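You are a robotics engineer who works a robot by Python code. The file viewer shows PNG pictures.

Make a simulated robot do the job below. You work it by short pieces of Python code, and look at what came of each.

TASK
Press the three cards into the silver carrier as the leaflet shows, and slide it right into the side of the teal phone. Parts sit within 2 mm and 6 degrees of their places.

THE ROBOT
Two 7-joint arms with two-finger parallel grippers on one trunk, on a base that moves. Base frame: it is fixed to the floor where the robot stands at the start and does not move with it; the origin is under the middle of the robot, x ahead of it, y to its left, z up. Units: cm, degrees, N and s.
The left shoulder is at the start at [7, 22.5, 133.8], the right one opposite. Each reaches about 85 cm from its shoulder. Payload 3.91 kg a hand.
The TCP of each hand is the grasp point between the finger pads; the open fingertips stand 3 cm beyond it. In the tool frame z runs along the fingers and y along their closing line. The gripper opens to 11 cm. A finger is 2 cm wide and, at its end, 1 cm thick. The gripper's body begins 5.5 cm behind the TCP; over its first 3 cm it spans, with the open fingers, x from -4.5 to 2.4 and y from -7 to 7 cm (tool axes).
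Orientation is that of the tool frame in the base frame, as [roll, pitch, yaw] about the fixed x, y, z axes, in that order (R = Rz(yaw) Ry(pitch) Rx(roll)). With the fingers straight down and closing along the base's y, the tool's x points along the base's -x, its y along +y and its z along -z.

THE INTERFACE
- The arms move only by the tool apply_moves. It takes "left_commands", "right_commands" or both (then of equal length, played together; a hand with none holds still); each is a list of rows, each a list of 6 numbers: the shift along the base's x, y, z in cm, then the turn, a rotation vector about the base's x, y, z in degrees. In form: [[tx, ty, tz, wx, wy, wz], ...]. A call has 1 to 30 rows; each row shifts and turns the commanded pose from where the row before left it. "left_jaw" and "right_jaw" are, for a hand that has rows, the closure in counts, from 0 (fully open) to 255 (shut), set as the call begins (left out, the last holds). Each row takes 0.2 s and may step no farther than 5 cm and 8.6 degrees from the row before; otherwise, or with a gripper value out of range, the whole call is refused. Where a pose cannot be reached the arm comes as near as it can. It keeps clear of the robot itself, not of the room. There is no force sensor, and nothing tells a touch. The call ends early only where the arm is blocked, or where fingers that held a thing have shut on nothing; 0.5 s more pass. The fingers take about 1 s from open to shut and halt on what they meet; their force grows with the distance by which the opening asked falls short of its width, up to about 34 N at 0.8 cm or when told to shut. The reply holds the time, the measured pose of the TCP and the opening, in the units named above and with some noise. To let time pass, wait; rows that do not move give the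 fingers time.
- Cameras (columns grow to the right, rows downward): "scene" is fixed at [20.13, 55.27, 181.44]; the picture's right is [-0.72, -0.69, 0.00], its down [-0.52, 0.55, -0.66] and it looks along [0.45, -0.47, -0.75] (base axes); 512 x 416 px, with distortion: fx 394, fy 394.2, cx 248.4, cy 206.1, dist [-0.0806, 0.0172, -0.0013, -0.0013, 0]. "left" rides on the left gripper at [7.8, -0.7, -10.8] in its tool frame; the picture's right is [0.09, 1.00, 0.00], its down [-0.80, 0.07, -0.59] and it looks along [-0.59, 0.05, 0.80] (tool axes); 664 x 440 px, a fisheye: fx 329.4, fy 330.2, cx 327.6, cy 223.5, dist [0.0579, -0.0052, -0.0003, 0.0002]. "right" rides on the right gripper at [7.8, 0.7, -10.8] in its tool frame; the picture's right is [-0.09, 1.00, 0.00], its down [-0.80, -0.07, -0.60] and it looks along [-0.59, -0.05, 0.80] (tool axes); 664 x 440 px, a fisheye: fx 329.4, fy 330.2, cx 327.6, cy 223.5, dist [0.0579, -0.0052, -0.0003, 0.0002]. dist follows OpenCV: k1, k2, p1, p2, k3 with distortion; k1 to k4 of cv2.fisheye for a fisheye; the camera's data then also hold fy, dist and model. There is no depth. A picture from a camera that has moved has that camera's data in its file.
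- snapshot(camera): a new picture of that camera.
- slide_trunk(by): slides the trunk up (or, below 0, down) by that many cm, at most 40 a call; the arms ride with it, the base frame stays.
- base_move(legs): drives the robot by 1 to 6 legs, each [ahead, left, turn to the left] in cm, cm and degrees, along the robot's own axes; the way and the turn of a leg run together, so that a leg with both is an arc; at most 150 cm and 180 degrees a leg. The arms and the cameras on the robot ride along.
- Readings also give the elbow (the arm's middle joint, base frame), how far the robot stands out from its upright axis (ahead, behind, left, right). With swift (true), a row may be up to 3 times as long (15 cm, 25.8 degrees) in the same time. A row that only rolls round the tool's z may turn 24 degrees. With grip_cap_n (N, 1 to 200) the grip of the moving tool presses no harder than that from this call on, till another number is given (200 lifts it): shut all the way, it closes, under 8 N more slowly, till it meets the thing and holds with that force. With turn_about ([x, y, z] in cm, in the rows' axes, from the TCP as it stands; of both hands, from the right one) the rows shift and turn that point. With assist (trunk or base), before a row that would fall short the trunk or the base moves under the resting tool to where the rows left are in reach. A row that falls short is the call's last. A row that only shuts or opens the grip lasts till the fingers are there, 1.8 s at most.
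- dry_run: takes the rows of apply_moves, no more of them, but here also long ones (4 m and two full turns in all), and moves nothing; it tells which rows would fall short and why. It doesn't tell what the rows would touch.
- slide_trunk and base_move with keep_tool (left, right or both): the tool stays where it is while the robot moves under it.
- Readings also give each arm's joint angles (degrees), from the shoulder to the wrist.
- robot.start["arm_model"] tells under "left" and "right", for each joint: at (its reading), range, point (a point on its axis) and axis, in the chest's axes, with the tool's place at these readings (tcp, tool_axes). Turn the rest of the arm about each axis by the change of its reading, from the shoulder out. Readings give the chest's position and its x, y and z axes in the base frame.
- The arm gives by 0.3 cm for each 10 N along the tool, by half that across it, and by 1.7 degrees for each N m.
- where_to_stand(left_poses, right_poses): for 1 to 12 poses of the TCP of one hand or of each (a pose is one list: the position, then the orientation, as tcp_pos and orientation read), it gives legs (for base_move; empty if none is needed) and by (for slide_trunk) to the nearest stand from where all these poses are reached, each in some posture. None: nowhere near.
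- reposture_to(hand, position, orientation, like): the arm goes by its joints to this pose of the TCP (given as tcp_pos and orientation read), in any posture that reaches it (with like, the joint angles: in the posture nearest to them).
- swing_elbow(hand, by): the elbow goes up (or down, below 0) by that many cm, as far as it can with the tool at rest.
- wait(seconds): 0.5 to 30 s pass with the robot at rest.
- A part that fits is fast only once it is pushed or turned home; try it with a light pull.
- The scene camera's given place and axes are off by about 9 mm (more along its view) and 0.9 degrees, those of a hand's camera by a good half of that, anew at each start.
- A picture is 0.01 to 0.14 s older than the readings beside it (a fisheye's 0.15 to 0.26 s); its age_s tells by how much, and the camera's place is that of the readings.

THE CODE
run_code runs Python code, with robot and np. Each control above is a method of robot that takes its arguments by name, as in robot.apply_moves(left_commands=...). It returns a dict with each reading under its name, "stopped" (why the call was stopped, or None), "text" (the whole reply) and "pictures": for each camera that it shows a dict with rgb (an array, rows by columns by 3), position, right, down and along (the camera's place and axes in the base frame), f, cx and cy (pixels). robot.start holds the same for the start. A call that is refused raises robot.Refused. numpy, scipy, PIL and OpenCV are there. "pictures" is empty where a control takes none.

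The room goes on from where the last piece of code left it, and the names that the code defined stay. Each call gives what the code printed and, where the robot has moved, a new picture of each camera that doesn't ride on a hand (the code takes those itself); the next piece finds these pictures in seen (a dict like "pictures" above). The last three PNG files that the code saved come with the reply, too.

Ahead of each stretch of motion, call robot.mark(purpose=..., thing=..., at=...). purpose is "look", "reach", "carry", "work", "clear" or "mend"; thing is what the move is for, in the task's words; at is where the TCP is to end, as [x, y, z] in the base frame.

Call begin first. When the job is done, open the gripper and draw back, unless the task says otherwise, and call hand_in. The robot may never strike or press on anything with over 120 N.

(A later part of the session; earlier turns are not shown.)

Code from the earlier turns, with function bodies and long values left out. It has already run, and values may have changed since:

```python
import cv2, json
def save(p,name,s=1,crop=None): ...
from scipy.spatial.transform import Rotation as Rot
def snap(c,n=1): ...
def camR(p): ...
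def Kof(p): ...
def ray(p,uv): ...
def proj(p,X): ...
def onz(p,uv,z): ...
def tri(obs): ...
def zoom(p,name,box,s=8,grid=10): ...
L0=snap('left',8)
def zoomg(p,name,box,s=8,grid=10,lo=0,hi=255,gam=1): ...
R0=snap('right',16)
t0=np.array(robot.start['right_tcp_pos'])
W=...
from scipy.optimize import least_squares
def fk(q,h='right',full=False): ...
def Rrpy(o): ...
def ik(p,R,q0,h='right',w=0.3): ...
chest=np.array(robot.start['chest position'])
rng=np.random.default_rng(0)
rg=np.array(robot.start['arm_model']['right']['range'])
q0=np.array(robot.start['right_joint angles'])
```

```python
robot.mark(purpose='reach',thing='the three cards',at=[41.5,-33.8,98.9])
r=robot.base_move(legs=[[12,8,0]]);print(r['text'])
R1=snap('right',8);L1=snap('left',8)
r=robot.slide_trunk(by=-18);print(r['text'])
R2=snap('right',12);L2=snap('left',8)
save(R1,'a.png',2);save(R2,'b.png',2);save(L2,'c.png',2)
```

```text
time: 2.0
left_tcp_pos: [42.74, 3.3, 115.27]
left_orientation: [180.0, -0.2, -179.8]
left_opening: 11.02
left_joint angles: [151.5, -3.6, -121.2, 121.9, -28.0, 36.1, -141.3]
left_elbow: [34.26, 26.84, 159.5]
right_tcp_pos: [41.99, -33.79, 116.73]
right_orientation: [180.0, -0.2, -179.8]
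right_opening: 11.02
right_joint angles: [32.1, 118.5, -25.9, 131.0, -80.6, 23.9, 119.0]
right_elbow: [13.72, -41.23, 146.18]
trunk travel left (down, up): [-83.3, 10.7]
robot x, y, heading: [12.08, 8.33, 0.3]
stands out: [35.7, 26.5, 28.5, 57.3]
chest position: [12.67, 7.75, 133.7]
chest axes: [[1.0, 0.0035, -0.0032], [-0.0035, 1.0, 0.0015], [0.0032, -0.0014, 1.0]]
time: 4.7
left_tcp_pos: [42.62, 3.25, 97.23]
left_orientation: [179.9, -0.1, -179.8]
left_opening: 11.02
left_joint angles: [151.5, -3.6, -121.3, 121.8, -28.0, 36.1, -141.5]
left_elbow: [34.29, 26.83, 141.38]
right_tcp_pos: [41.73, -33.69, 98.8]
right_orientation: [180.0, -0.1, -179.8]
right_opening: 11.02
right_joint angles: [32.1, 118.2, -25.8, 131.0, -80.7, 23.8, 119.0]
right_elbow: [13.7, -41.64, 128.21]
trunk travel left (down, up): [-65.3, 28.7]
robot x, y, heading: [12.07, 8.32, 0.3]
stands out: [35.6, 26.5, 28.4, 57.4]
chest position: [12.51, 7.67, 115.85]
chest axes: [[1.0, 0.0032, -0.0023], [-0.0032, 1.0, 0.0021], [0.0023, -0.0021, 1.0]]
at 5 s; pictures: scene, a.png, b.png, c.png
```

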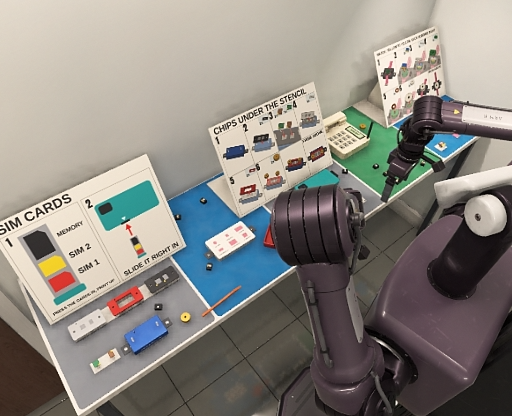

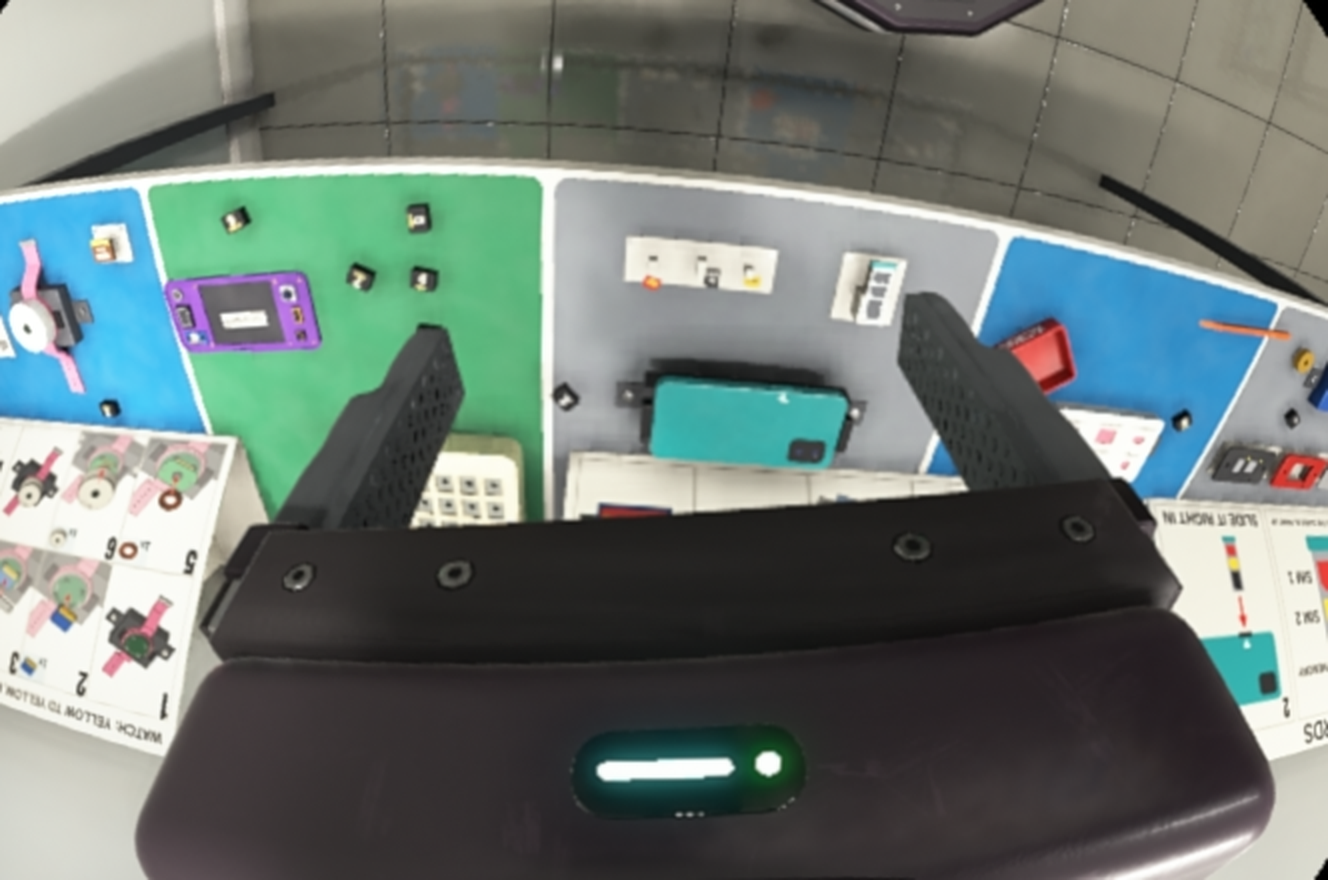

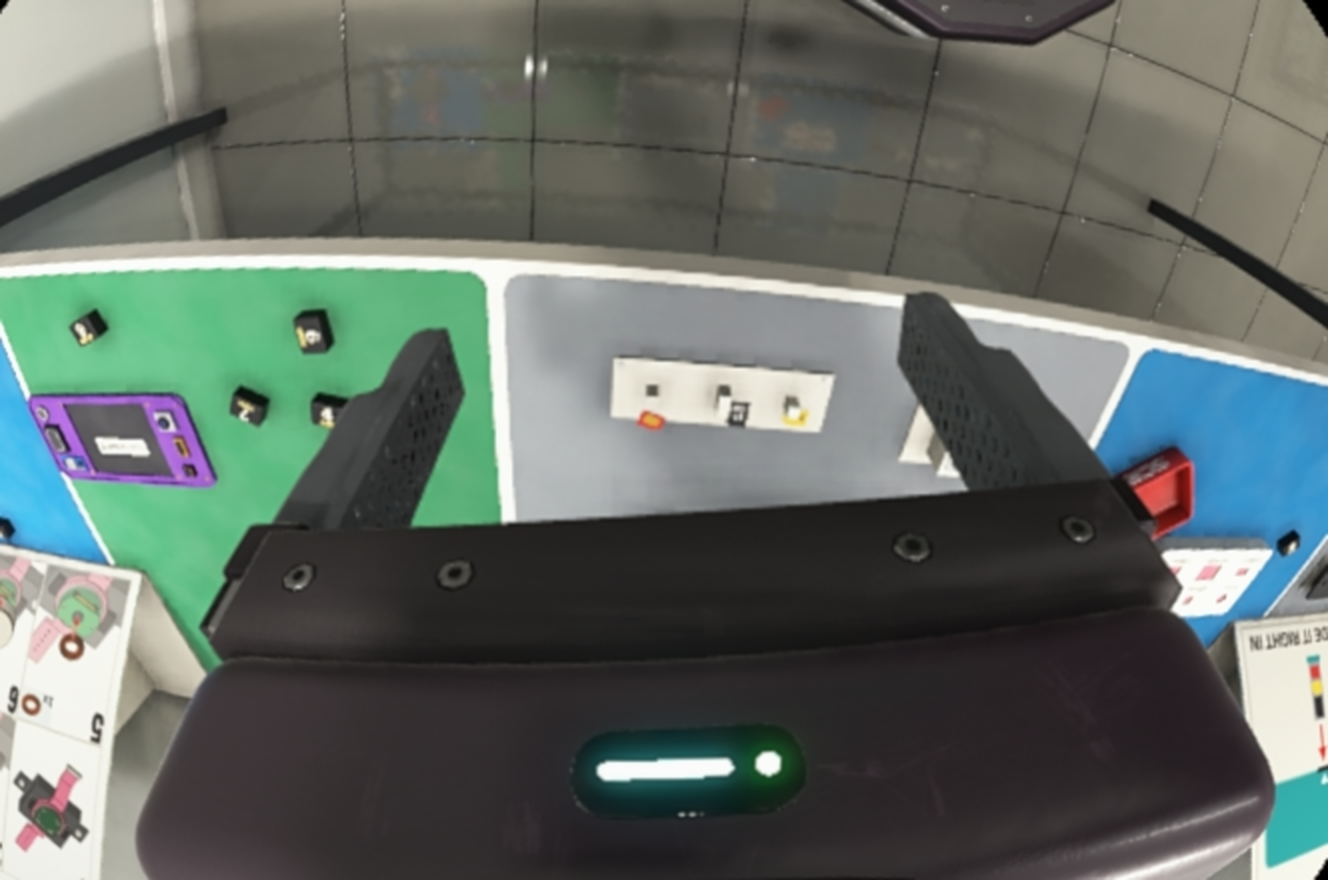

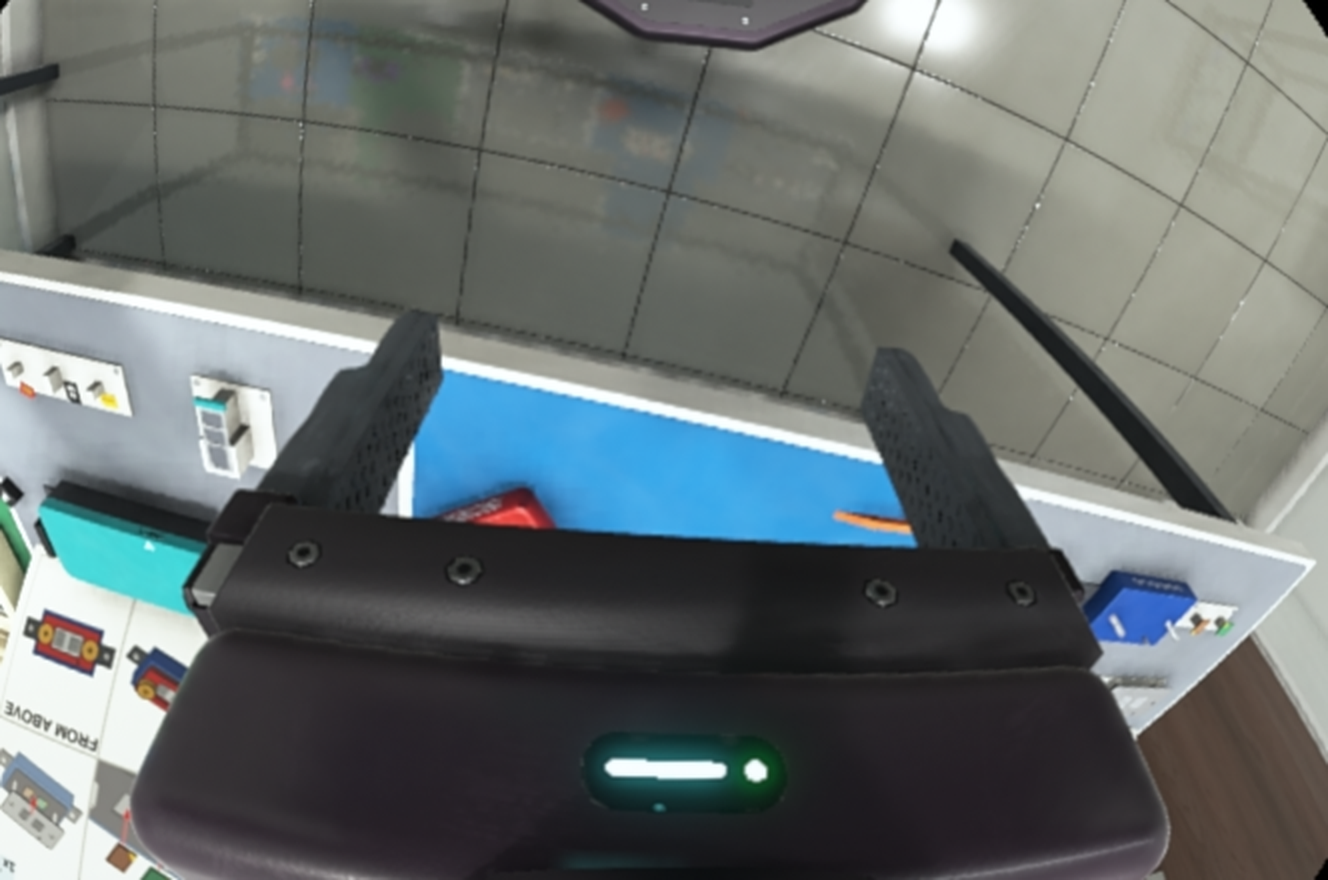

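```python
zoom(R2,'a.png',(298,168,426,228),12)
zoom(L2,'b.png',(0,160,150,310),9)
zoom(R1,'c.png',(300,108,462,245),9)
for p in (R0,R1,R2): print(p['position'],p['along'],p['right'])
```

```text
[ 21.7  -41.21 127.54] [ 0.5917 -0.0507 -0.8046] [0.0873 0.9962 0.0013]
[ 34.2  -33.03 127.53] [ 0.5886 -0.0482 -0.807 ] [8.240e-02 9.966e-01 6.000e-04]
[ 33.98 -33.19 109.63] [ 0.5897 -0.0509 -0.8061] [ 8.590e-02  9.963e-01 -1.000e-04]
at 5 s; pictures: a.png, b.png, c.png
```

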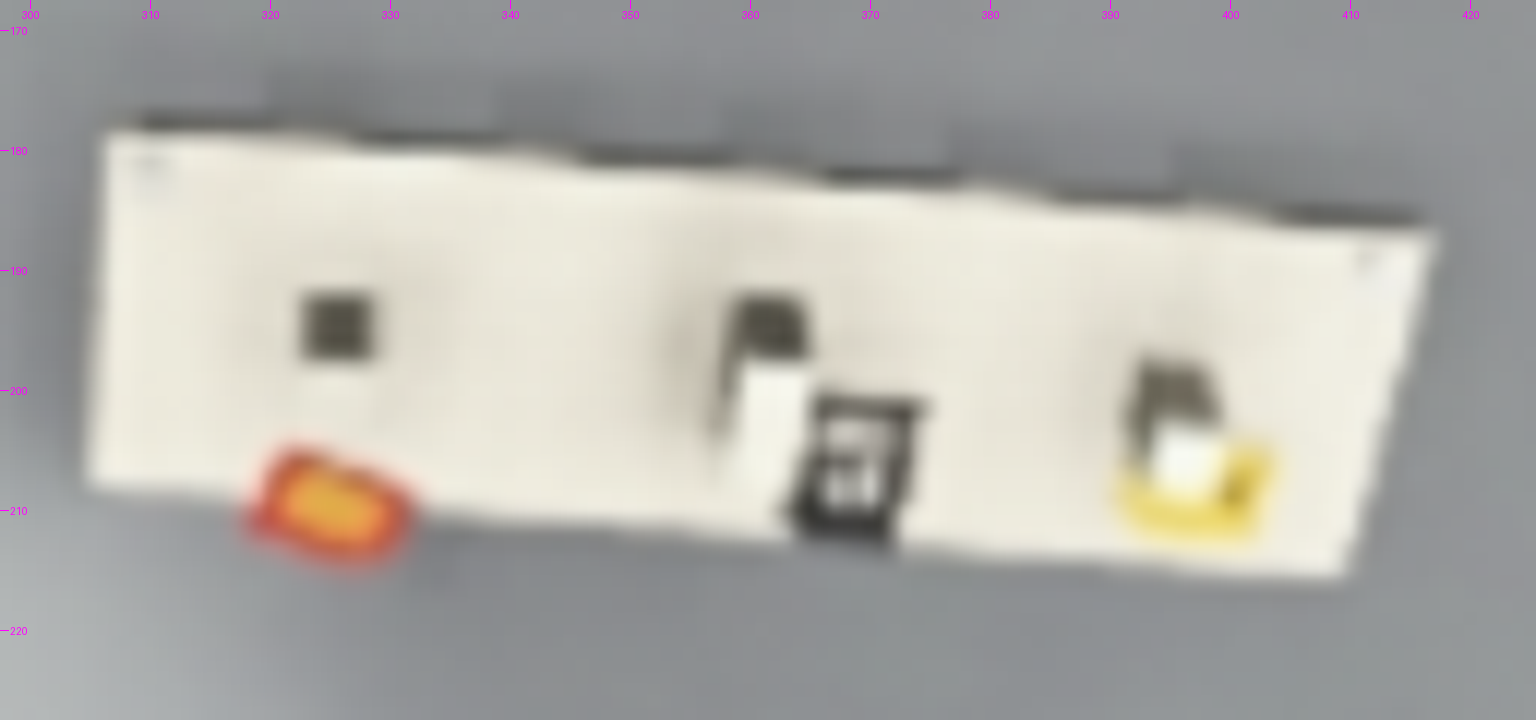

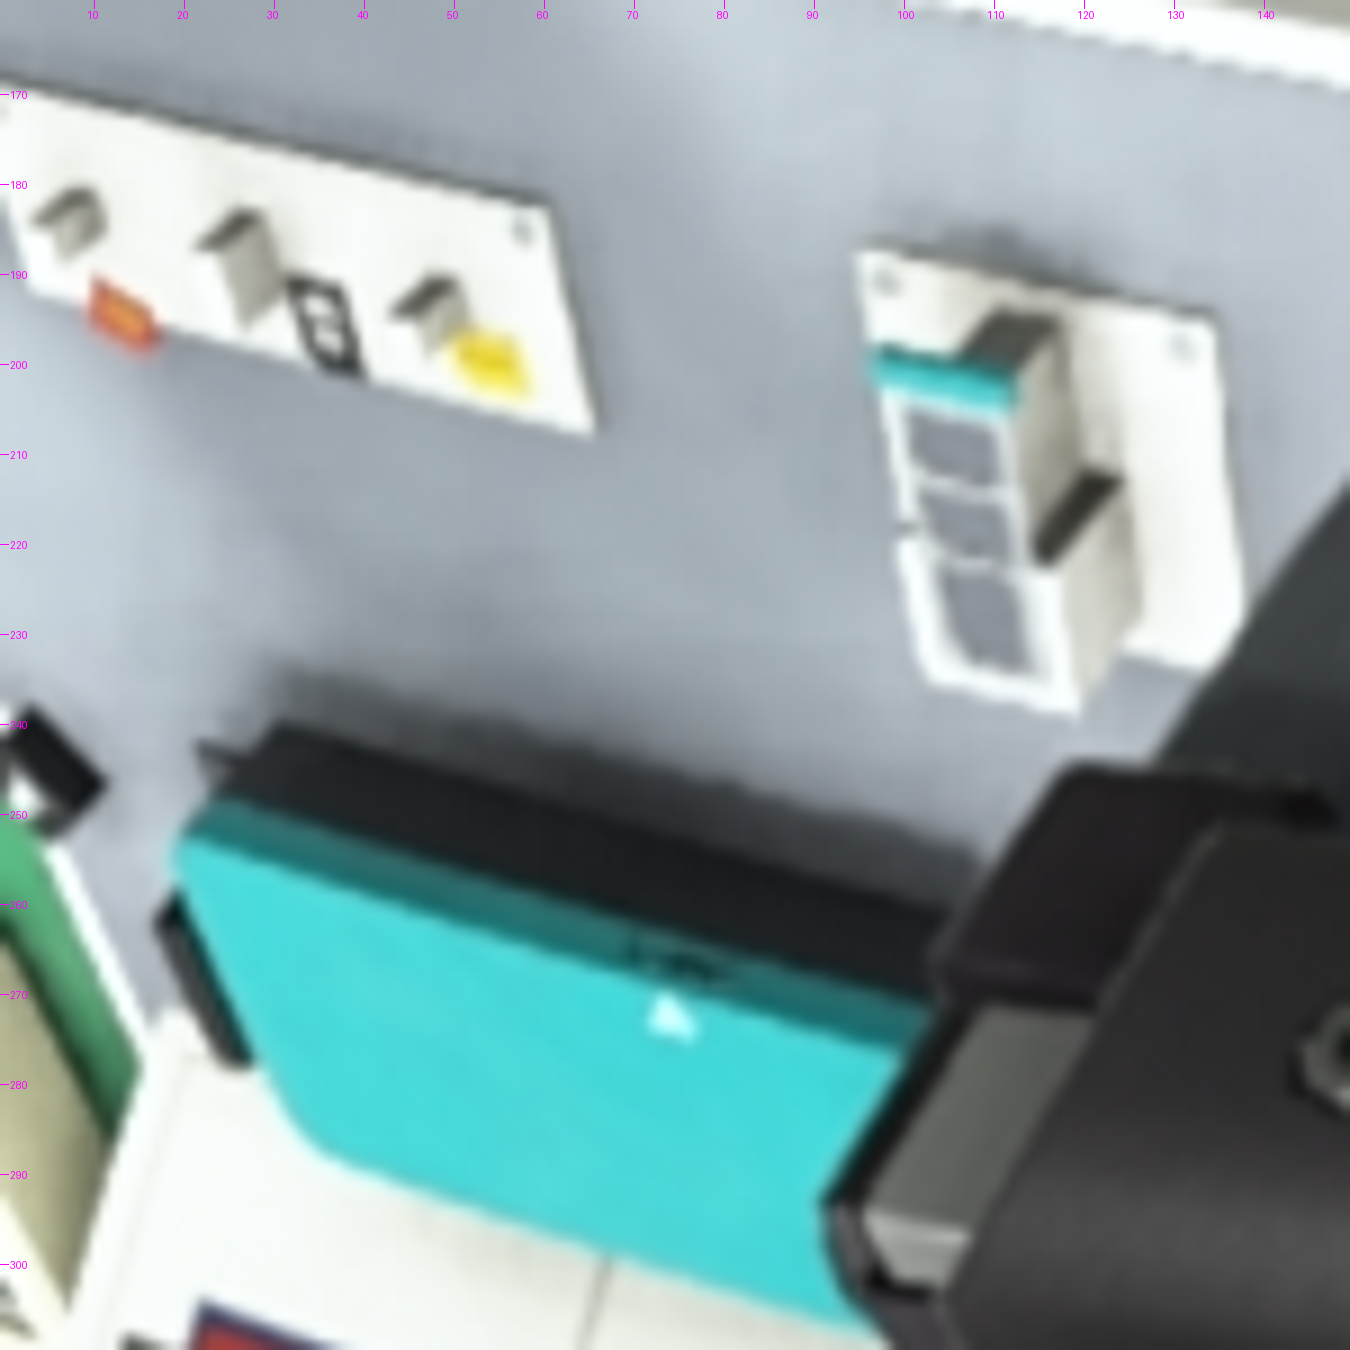

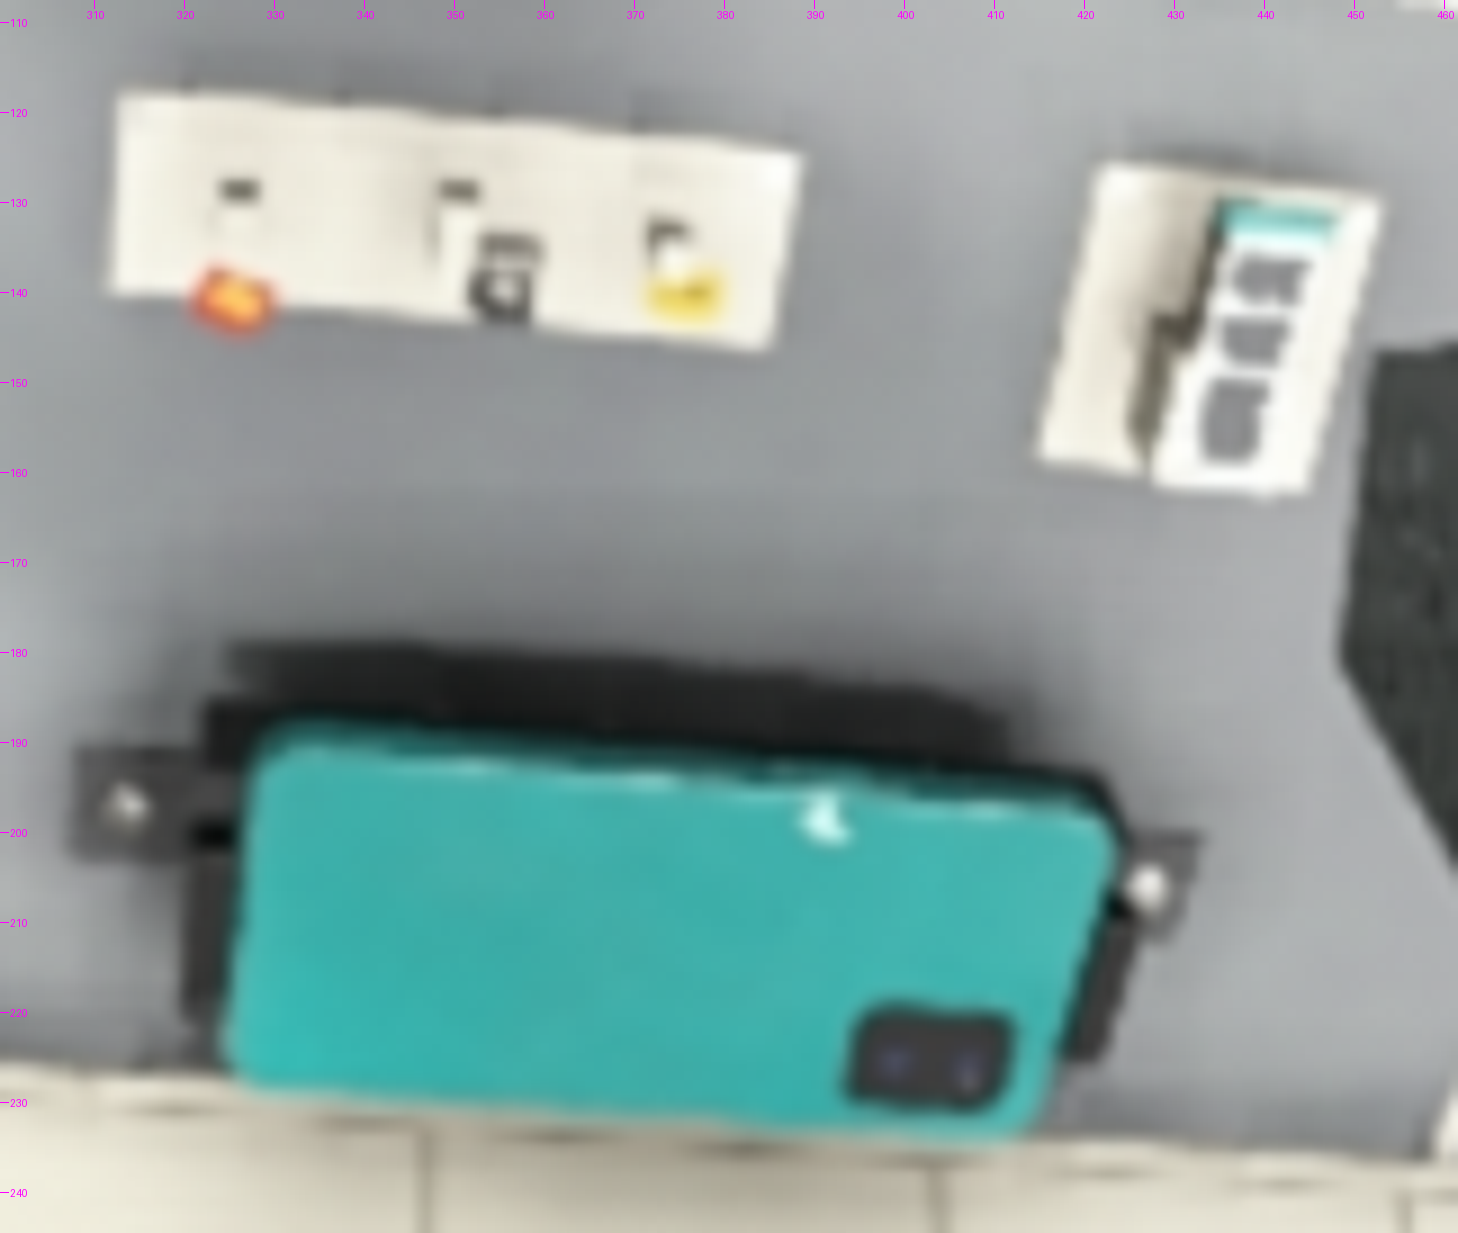

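```python
def nomcam(h):
    # nominal mount from the start data
    s=1 if h=='right' else -1
    return np.array([7.8,0.7*s,-10.8])
# nominal rotation: average of R_tool^T R_cam over known readings
o=[(R0,[179.9,-0.1,-180.0],[29.51,-41.85,116.85]),(R1,[180.0,-0.2,-179.8],[41.99,-33.79,116.73]),(R2,[180.0,-0.1,-179.8],[41.73,-33.69,98.8]),
   (L0,[179.9,-0.1,180.0],[30.44,-4.84,115.15]),(L1,[180.0,-0.2,-179.8],[42.74,3.3,115.27]),(L2,[179.9,-0.1,-179.8],[42.62,3.25,97.23])]
for p,e,t in o:
    Rt=Rrpy(e);print((Rt.T@(p['position']-t)).round(2),(Rt.T@camR(p)).T.round(4).tolist(), Rot.from_matrix(Rt.T@camR(p)).as_euler('ZYZ',degrees=True).round(2))
obs={'nr':[(R0,(372,187.3)),(R1,(312.7,117.6)),(R2,(306.2,178.3))],
'nl':[(R0,(436.8,192.5)),(R1,(388.8,124.5)),(R2,(417.5,186.7))],
'fl':[(R0,(431,210.5)),(R1,(385,146.6)),(R2,(409.5,215.8))],
'fr':[(R0,(368.7,205.6)),(R1,(311.3,140)),(R2,(304.5,208))],
'cs':[(R0,(455,220)),(R1,(414.3,158.7)),(R2,(450,230.5))],
'red':[(R0,(381,206.5)),(R1,(325.4,140.9)),(R2,(325.2,209.8))],
}
for k,v in obs.items(): print(k,tri(v))
Rt=Rrpy([179.9,-0.1,-180.0]);t=R0['position']-Rt@nomcam('right')
print(proj(R0,t+np.array([[1,-5.51,3],[-1,-5.51,3],[1,5.51,3],[-1,5.51,3]])@Rt.T))
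```

```text
[  7.83   0.66 -10.68] [[-0.0873, 0.9962, 0.0002], [-0.8004, -0.07, -0.5954], [-0.5931, -0.0522, 0.8035]] [-174.97   36.54  -90.02]
[  7.82   0.79 -10.77] [[-0.0859, 0.9963, -0.0009], [-0.8019, -0.0697, -0.5933], [-0.5912, -0.0502, 0.8049]] [-175.14   36.4   -89.91]
[  7.77   0.53 -10.82] [[-0.0894, 0.996, -0.0001], [-0.8018, -0.072, -0.5932], [-0.5909, -0.053, 0.805]] [-174.88   36.39  -89.99]
[  7.8   -0.7  -10.87] [[0.0881, 0.9961, 0.0004], [-0.8003, 0.071, -0.5954], [-0.5931, 0.0521, 0.8034]] [174.98  36.54 -90.04]
[  7.96  -0.69 -10.84] [[0.0894, 0.996, -0.0012], [-0.8002, 0.0711, -0.5955], [-0.5931, 0.0542, 0.8033]] [174.78  36.55 -89.88]
[  7.68  -0.59 -10.81] [[0.0868, 0.9962, 0.0001], [-0.8005, 0.0698, -0.5953], [-0.5931, 0.0516, 0.8035]] [175.03  36.53 -90.01]
nr (array([ 48.63648282, -36.39505585,  82.10996019]), [array([-0.1,  0.3]), array([-0.6, -0.1]), array([ 1. , -0.3])])
nl (array([ 50.57834954, -25.51515966,  81.80961109]), [array([-0.6,  0.1]), array([-0.5,  0. ]), array([ 1.7, -0.3])])
fl (array([ 54.07778587, -26.14143991,  81.82389539]), [array([-0.2, -0.2]), array([-0.9,  0.2]), array([1.6, 0. ])])
fr (array([ 52.04642847, -36.9748631 ,  82.0895464 ]), [array([-0. , -0.1]), array([-0.7, -0.1]), array([1. , 0.3])])
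cs (array([ 56.18085189, -21.56694683,  82.19910054]), [array([-0.2, -0.4]), array([-0.5,  0.3]), array([1. , 0.2])])
red (array([ 52.34736568, -34.92304603,  82.18479898]), [array([0., 0.]), array([-0.7,  0. ]), array([ 0.9, -0. ])])
[[213.0857137  175.46863202]
 [223.37528266 209.26182073]
 [441.66572187 157.51023959]
 [437.91901346 193.50275088]]
at 5 s; pictures: none, as the robot has not moved
```

```python
RN={'right':Rot.from_euler('ZYZ',[-175,36.45,-90],degrees=True).as_matrix(),'left':Rot.from_euler('ZYZ',[175,36.45,-90],degrees=True).as_matrix()}
def toolpose(p,h='right'):
    Rt=camR(p)@RN[h].T; return p['position']-Rt@nomcam(h),Rt
def now(h='right'):
    return toolpose(robot.snapshot(camera=h)['pictures'][h],h)
RD=Rrpy([180,0,180])
def Ryaw(y,pitch=0,roll=0): return Rot.from_euler('ZYX',[y,pitch,roll],degrees=True).as_matrix()@RD
def ypr(R): return Rot.from_matrix(R@RD.T).as_euler('ZYX',degrees=True)
def show(h='right'):
    t,R=now(h); print(h,'tcp',t.round(3),'ypr',ypr(R).round(2),'tip',(t+3*R[:,2]).round(3))
def mkrows(p0,Ra,way,v=2.5,w=6,ease=True):
    rows=[]
    for wp in way:
        p1,Rb=np.array(wp[0],float),wp[1]; vv=wp[2] if len(wp)>2 else v
        d=p1-p0; rv=np.degrees(Rot.from_matrix(Rb@Ra.T).as_rotvec())
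        n=max(1,int(np.ceil(max(np.linalg.norm(d)/vv,np.linalg.norm(rv)/w))))
        rows+= [list(np.r_[d,rv]/n)]*n; p0,Ra=p1,Rb
    return [[float(x) for x in r] for r in rows]
def jaw(cm): return int(round(np.clip(255*(1-cm/11.02),0,255)))
LOG=[]
def go(way,h='right',op=None,v=2.5,w=6,start=None,**kw):
    t,R=start if start is not None else now(h)
    a={h+'_commands':mkrows(t,R,way,v,w)}
    if op is not None: a[h+'_jaw']=jaw(op)
    r=robot.apply_moves(**a,**kw); LOG.append(r); rep(r,h); return r
def rep(r,h='right'):
    print('t',r['time'],'stopped',r['stopped'],r[h+'_tcp_pos'],r[h+'_orientation'],'open',r[h+'_opening'],r[h+'_joint angles'],'chest',r['chest position']); show(h)
robot.mark(purpose='reach',thing='yellow card (SIM 2)',at=[53.8,-27.8,90.5])
r=go([([53.8,-27.8,90.5],Ryaw(-10))],op=3)
print(r['pictures'].keys())
R3=snap('right',16);R3['op']=r['right_opening'];L3=snap('left',8)
save(R3,'a.png',2);save(L3,'b.png',2)
```

```text
t 7.1 stopped None [53.93, -27.36, 90.4] [179.9, 0.2, 170.1] open 2.99 [-31.1, 124.4, 16.8, 116.3, -59.9, 17.4, 145.6] chest [12.61, 7.72, 115.76]
right tcp [ 53.931 -27.553  90.483] ypr [-9.98 -0.32  0.05] tip [ 53.948 -27.553  87.483]
dict_keys([])
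at 7 s; pictures: scene, a.png, b.png
```

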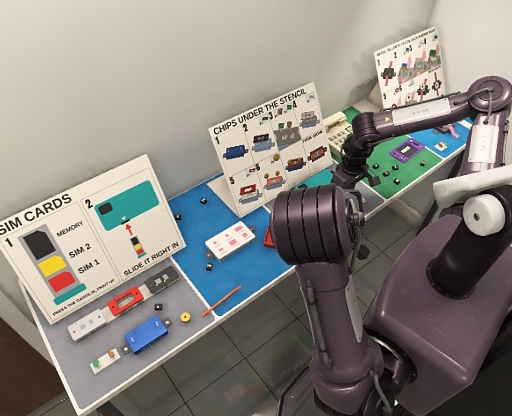

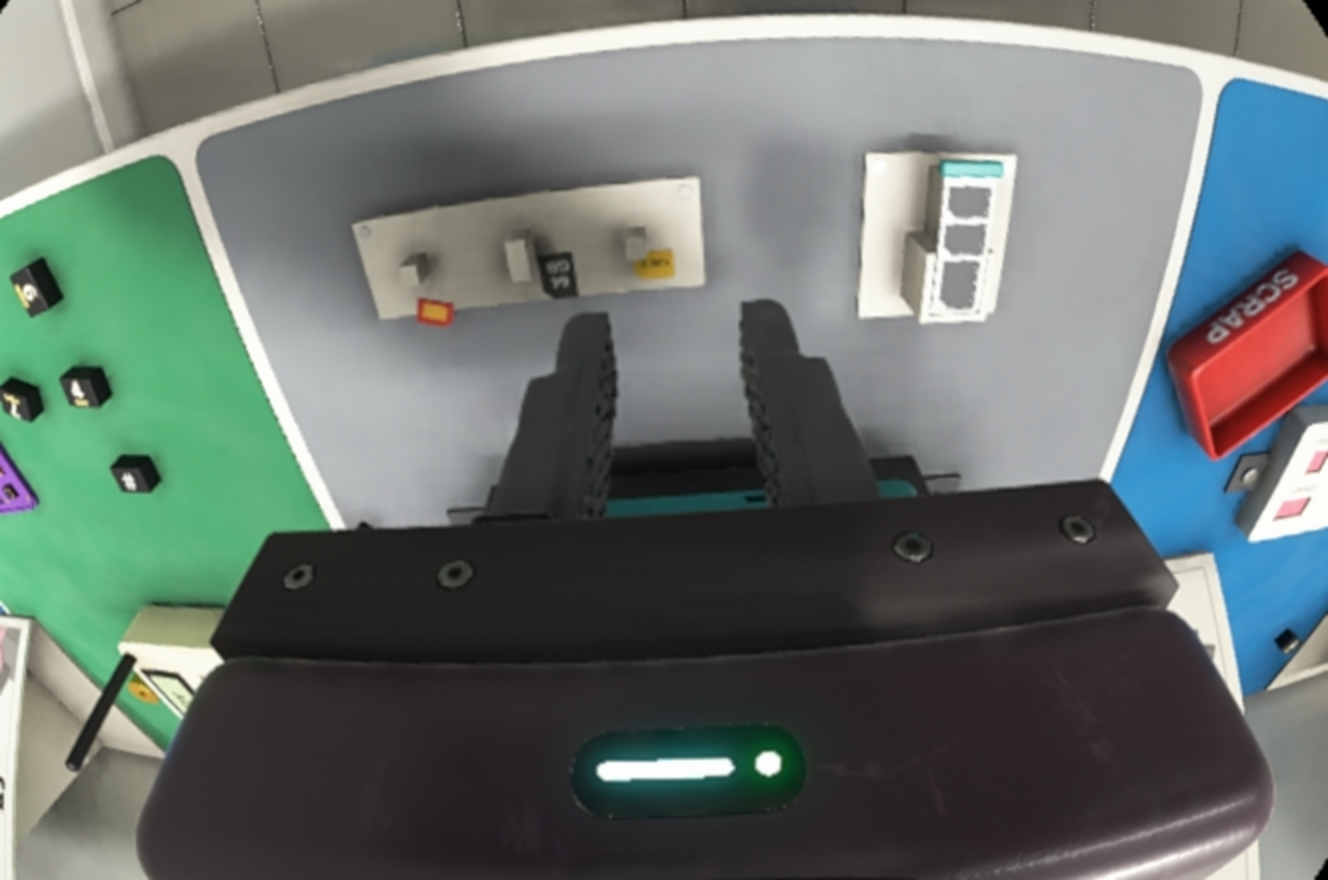

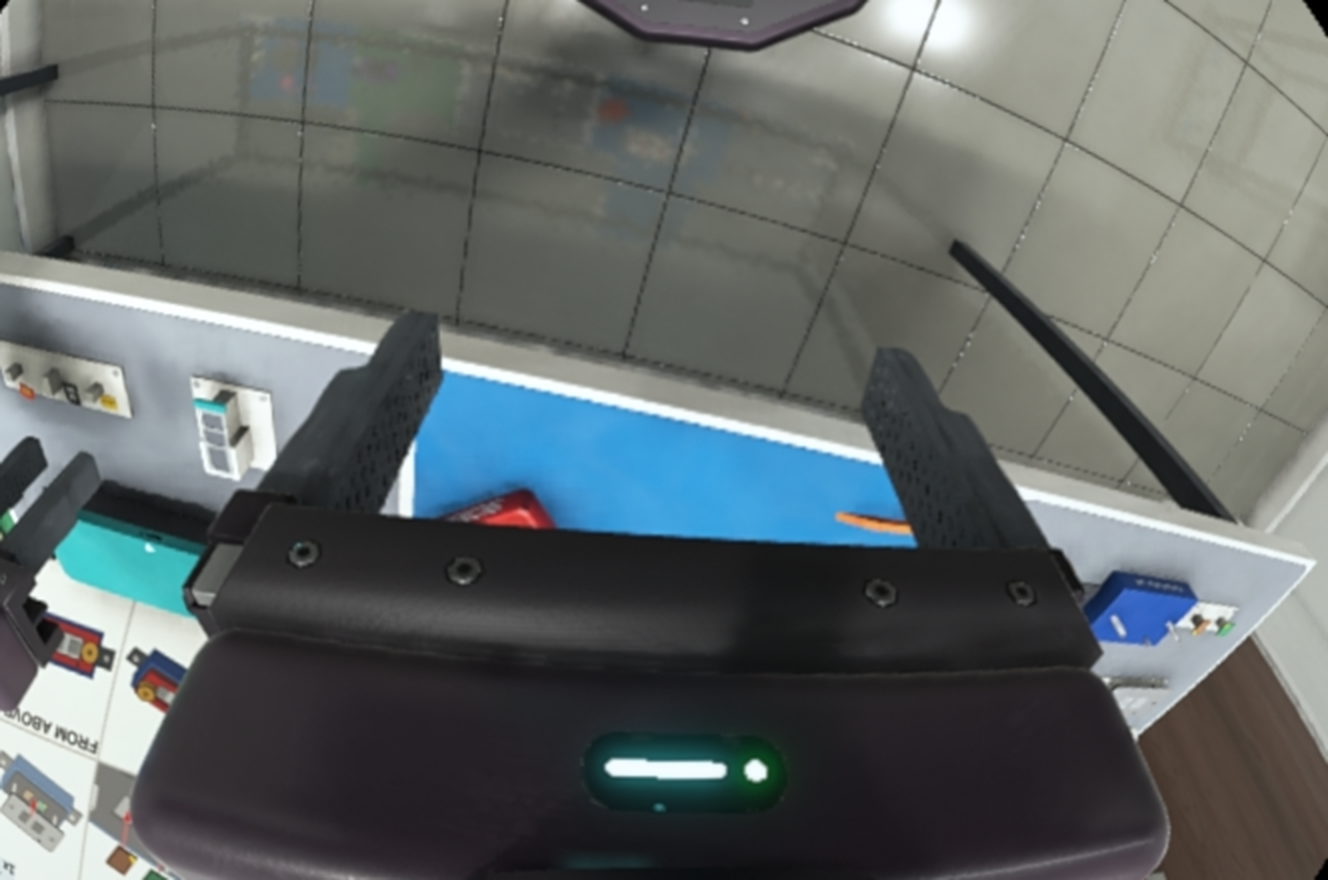

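```python
zoomg(R3,'a.png',(170,100,300,175),12,hi=210)
zoomg(R3,'b.png',(260,80,370,165),13,hi=210)
zoom(R3,'c.png',(420,65,520,170),12)
```

```text
at 7 s; pictures: a.png, b.png, c.png
```

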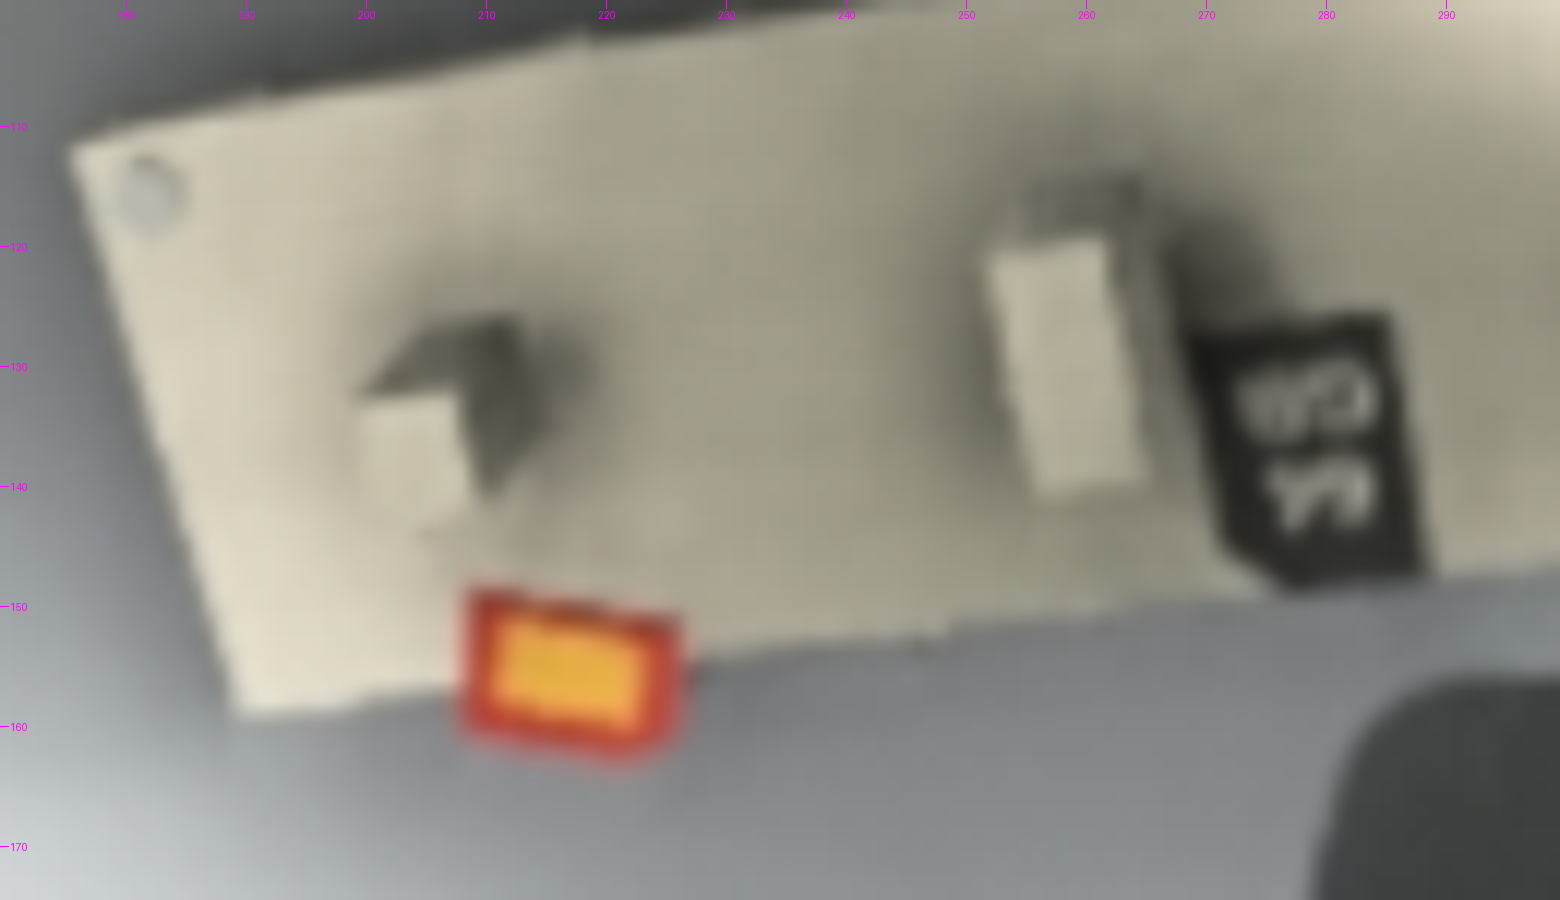

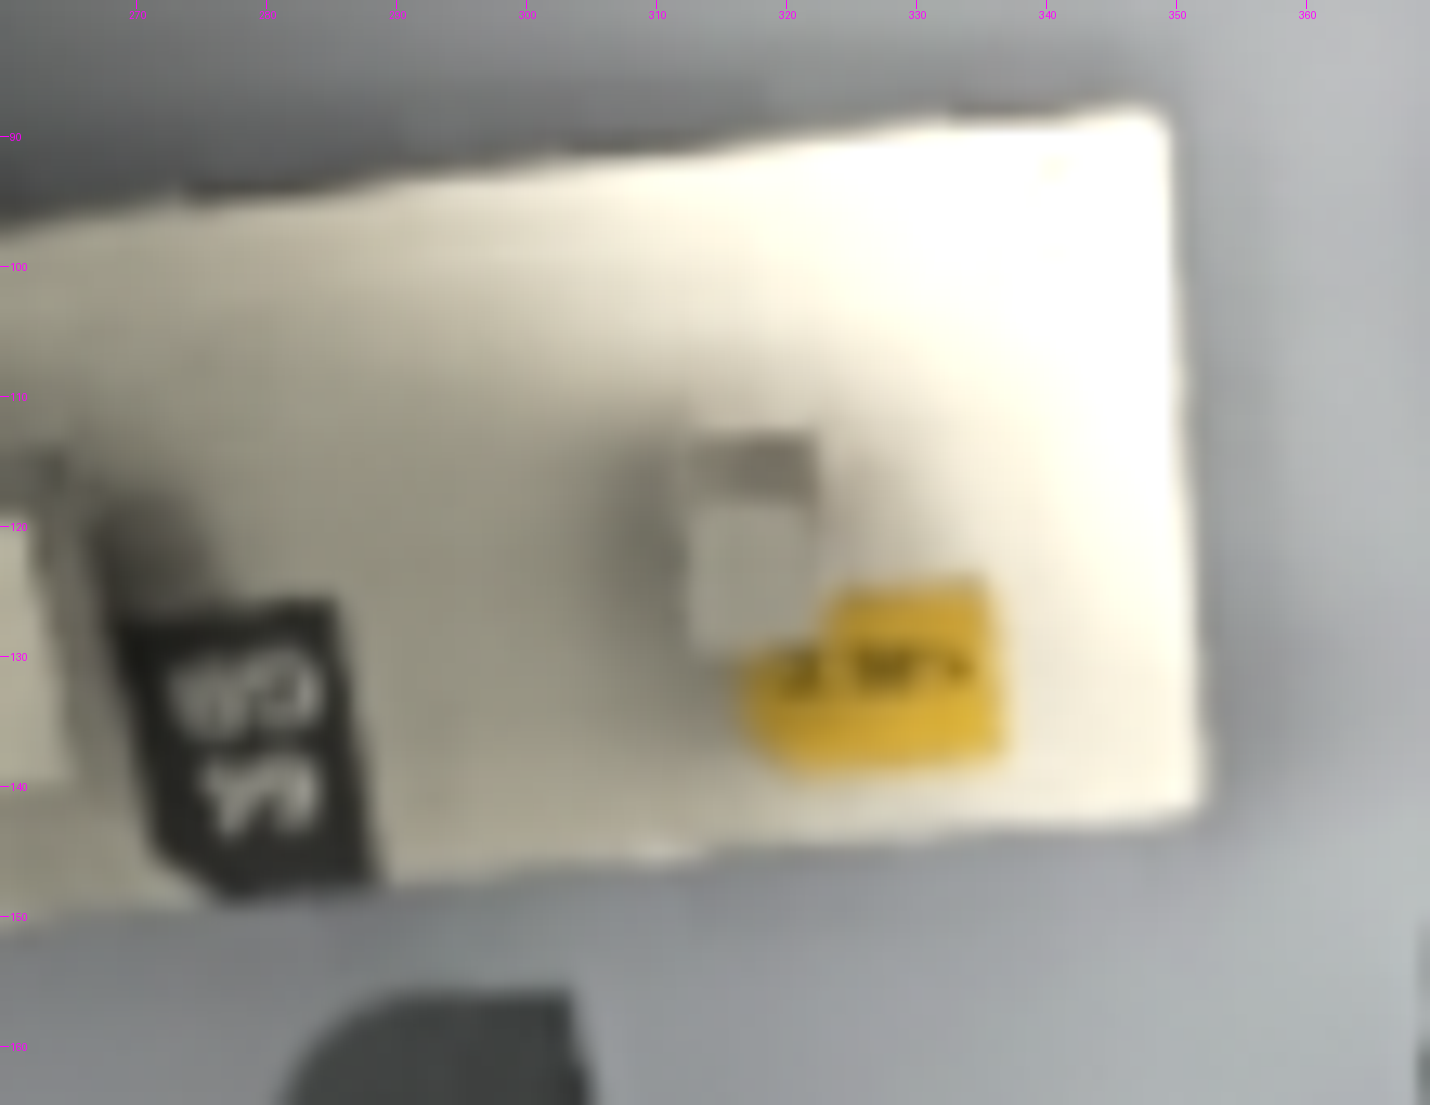

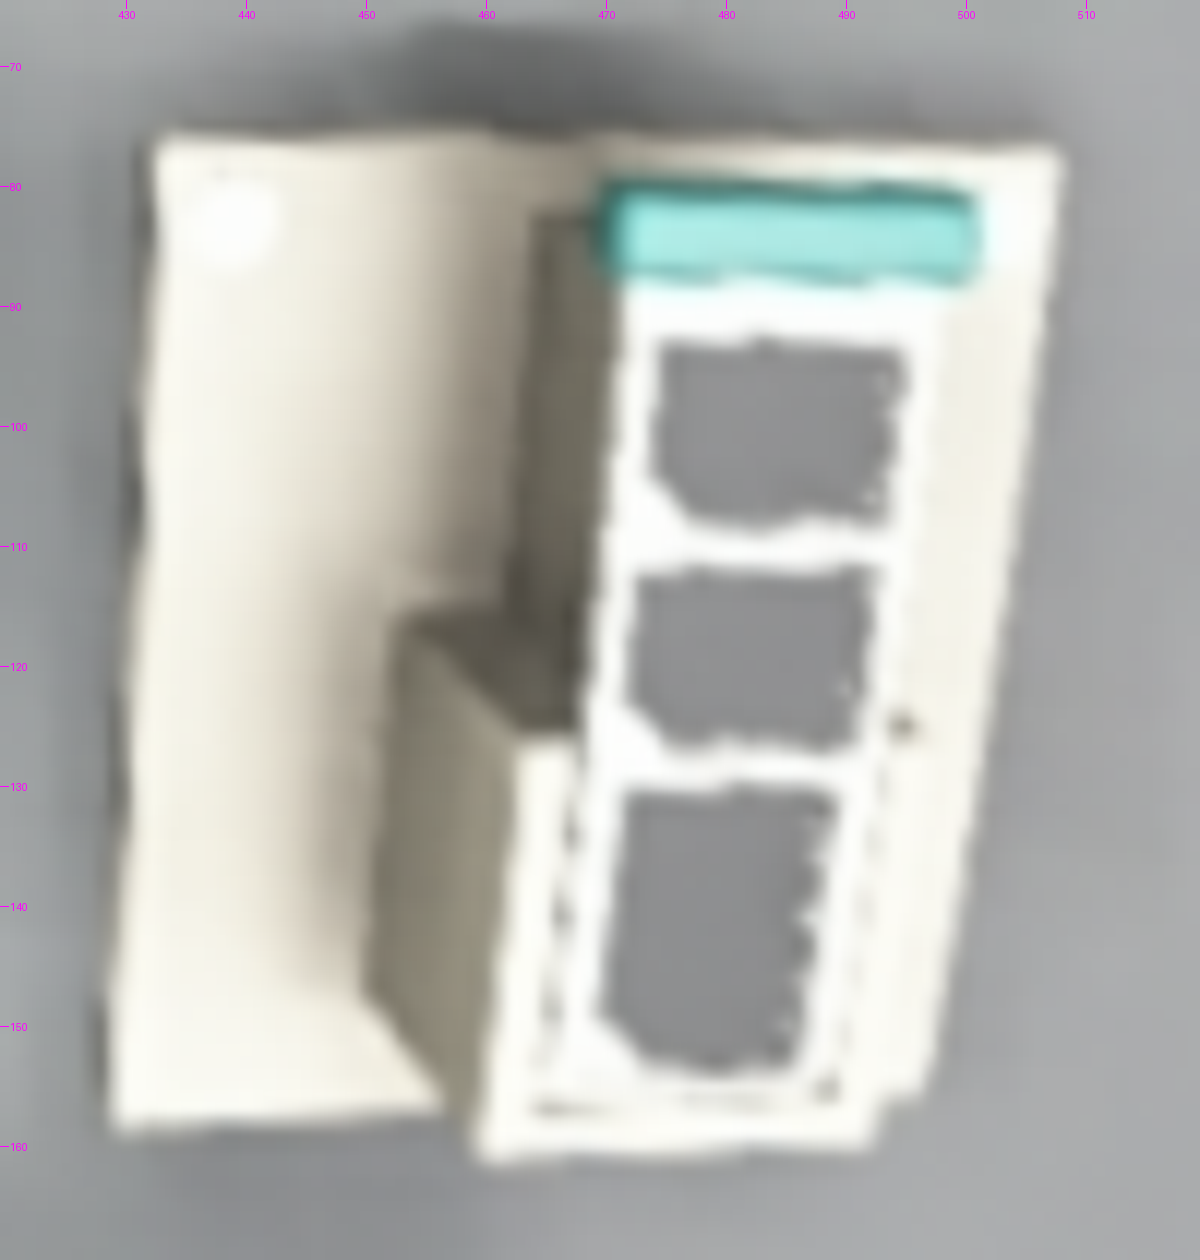

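```python
for p in (L0,L1,L2,L3): 
    t,R=toolpose(p,'left');print(t.round(3),ypr(R).round(3))
for p in (R0,R1,R2,R3): 
    t,R=toolpose(p,'right');print(t.round(3),ypr(R).round(3))
print(LOG[-1]['text'])
g=lambda p:cv2.cvtColor(p['f32'],cv2.COLOR_RGB2GRAY)
print(cv2.phaseCorrelate(g(L2)[175:240,85:145].astype(np.float64),g(L3)[175:240,85:145].astype(np.float64)))
print(cv2.phaseCorrelate(g(L2)[260:340,545:625].astype(np.float64),g(L3)[260:340,545:625].astype(np.float64)))
import time
for i in range(3):
    time.sleep(0.5); show()
for i in range(3):
    d=robot.dry_run(right_commands=[[0,0,0,0,0,0]]);print({k:v for k,v in d.items() if k!='pictures'}); show()
```

```text
[ 30.458  -4.837 115.23 ] [0.052 0.008 0.083]
[ 42.596   3.339 115.327] [0.327 0.106 0.078]
[42.755  3.354 97.249] [0.179 0.016 0.104]
[42.653  3.254 97.317] [0.231 0.179 0.117]
[ 29.497 -41.896 116.737] [-0.006  0.013  0.078]
[ 41.956 -33.682 116.695] [0.272 0.25  0.057]
[ 41.75  -33.878  98.808] [0.072 0.163 0.009]
[ 53.931 -27.553  90.483] [-9.983 -0.317  0.048]
time: 7.1
left_tcp_pos: [42.67, 3.34, 97.22]
left_orientation: [179.9, -0.1, -179.8]
left_opening: 11.02
left_joint angles: [151.6, -3.7, -121.1, 121.8, -28.1, 36.2, -141.3]
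left_elbow: [34.29, 26.83, 141.38]
right_tcp_pos: [53.93, -27.36, 90.4]
right_orientation: [179.9, 0.2, 170.1]
right_opening: 2.99
right_joint angles: [-31.1, 124.4, 16.8, 116.3, -59.9, 17.4, 145.6]
right_elbow: [29.8, -38.61, 129.65]
right joints allow a turn about the tool's z of: [30.0, -320.0]
trunk travel left (down, up): [-65.3, 28.7]
robot x, y, heading: [12.07, 8.32, 0.3]
stands out: [46.7, 26.5, 28.5, 55.3]
chest position: [12.61, 7.72, 115.76]
chest axes: [[1.0, 0.0032, -0.0033], [-0.0032, 1.0, 0.0019], [0.0033, -0.0019, 1.0]]
((0.09162796267378681, 0.7420016154737041), 0.9975411916085096)
((0.48976380389461127, 0.28014984597808734), 1.0204274555936237)
right tcp [ 53.931 -27.553  90.483] ypr [-9.98 -0.32  0.05] tip [ 53.948 -27.553  87.483]
right tcp [ 53.931 -27.553  90.483] ypr [-9.98 -0.32  0.05] tip [ 53.948 -27.553  87.483]
right tcp [ 53.931 -27.553  90.483] ypr [-9.98 -0.32  0.05] tip [ 53.948 -27.553  87.483]
{'stopped': None, 'text': 'every row is in reach', 'every row is in reach': ''}
right tcp [ 53.931 -27.553  90.483] ypr [-9.98 -0.32  0.05] tip [ 53.948 -27.553  87.483]
{'stopped': None, 'text': 'every row is in reach', 'every row is in reach': ''}
right tcp [ 53.931 -27.553  90.483] ypr [-9.98 -0.32  0.05] tip [ 53.948 -27.553  87.483]
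{'stopped': None, 'text': 'every row is in reach', 'every row is in reach': ''}
right tcp [ 53.931 -27.553  90.483] ypr [-9.98 -0.32  0.05] tip [ 53.948 -27.553  87.483]
at 7 s; pictures: scene
```

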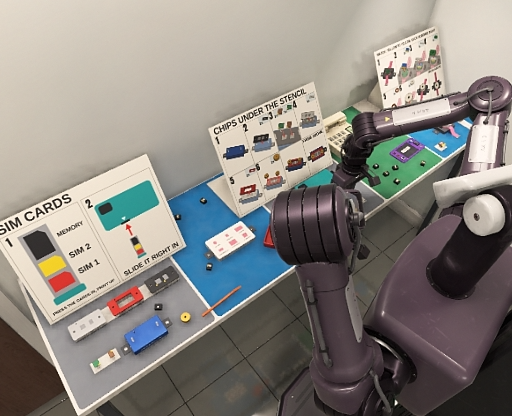

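```python
zoomg(R3,'a.png',(255,140,430,270),8,hi=150)
zoomg(L3,'b.png',(150,145,260,260),9,hi=170)
zoomg(L3,'c.png',(420,165,530,280),9,hi=170)
```

```text
at 7 s; pictures: a.png, b.png, c.png
```

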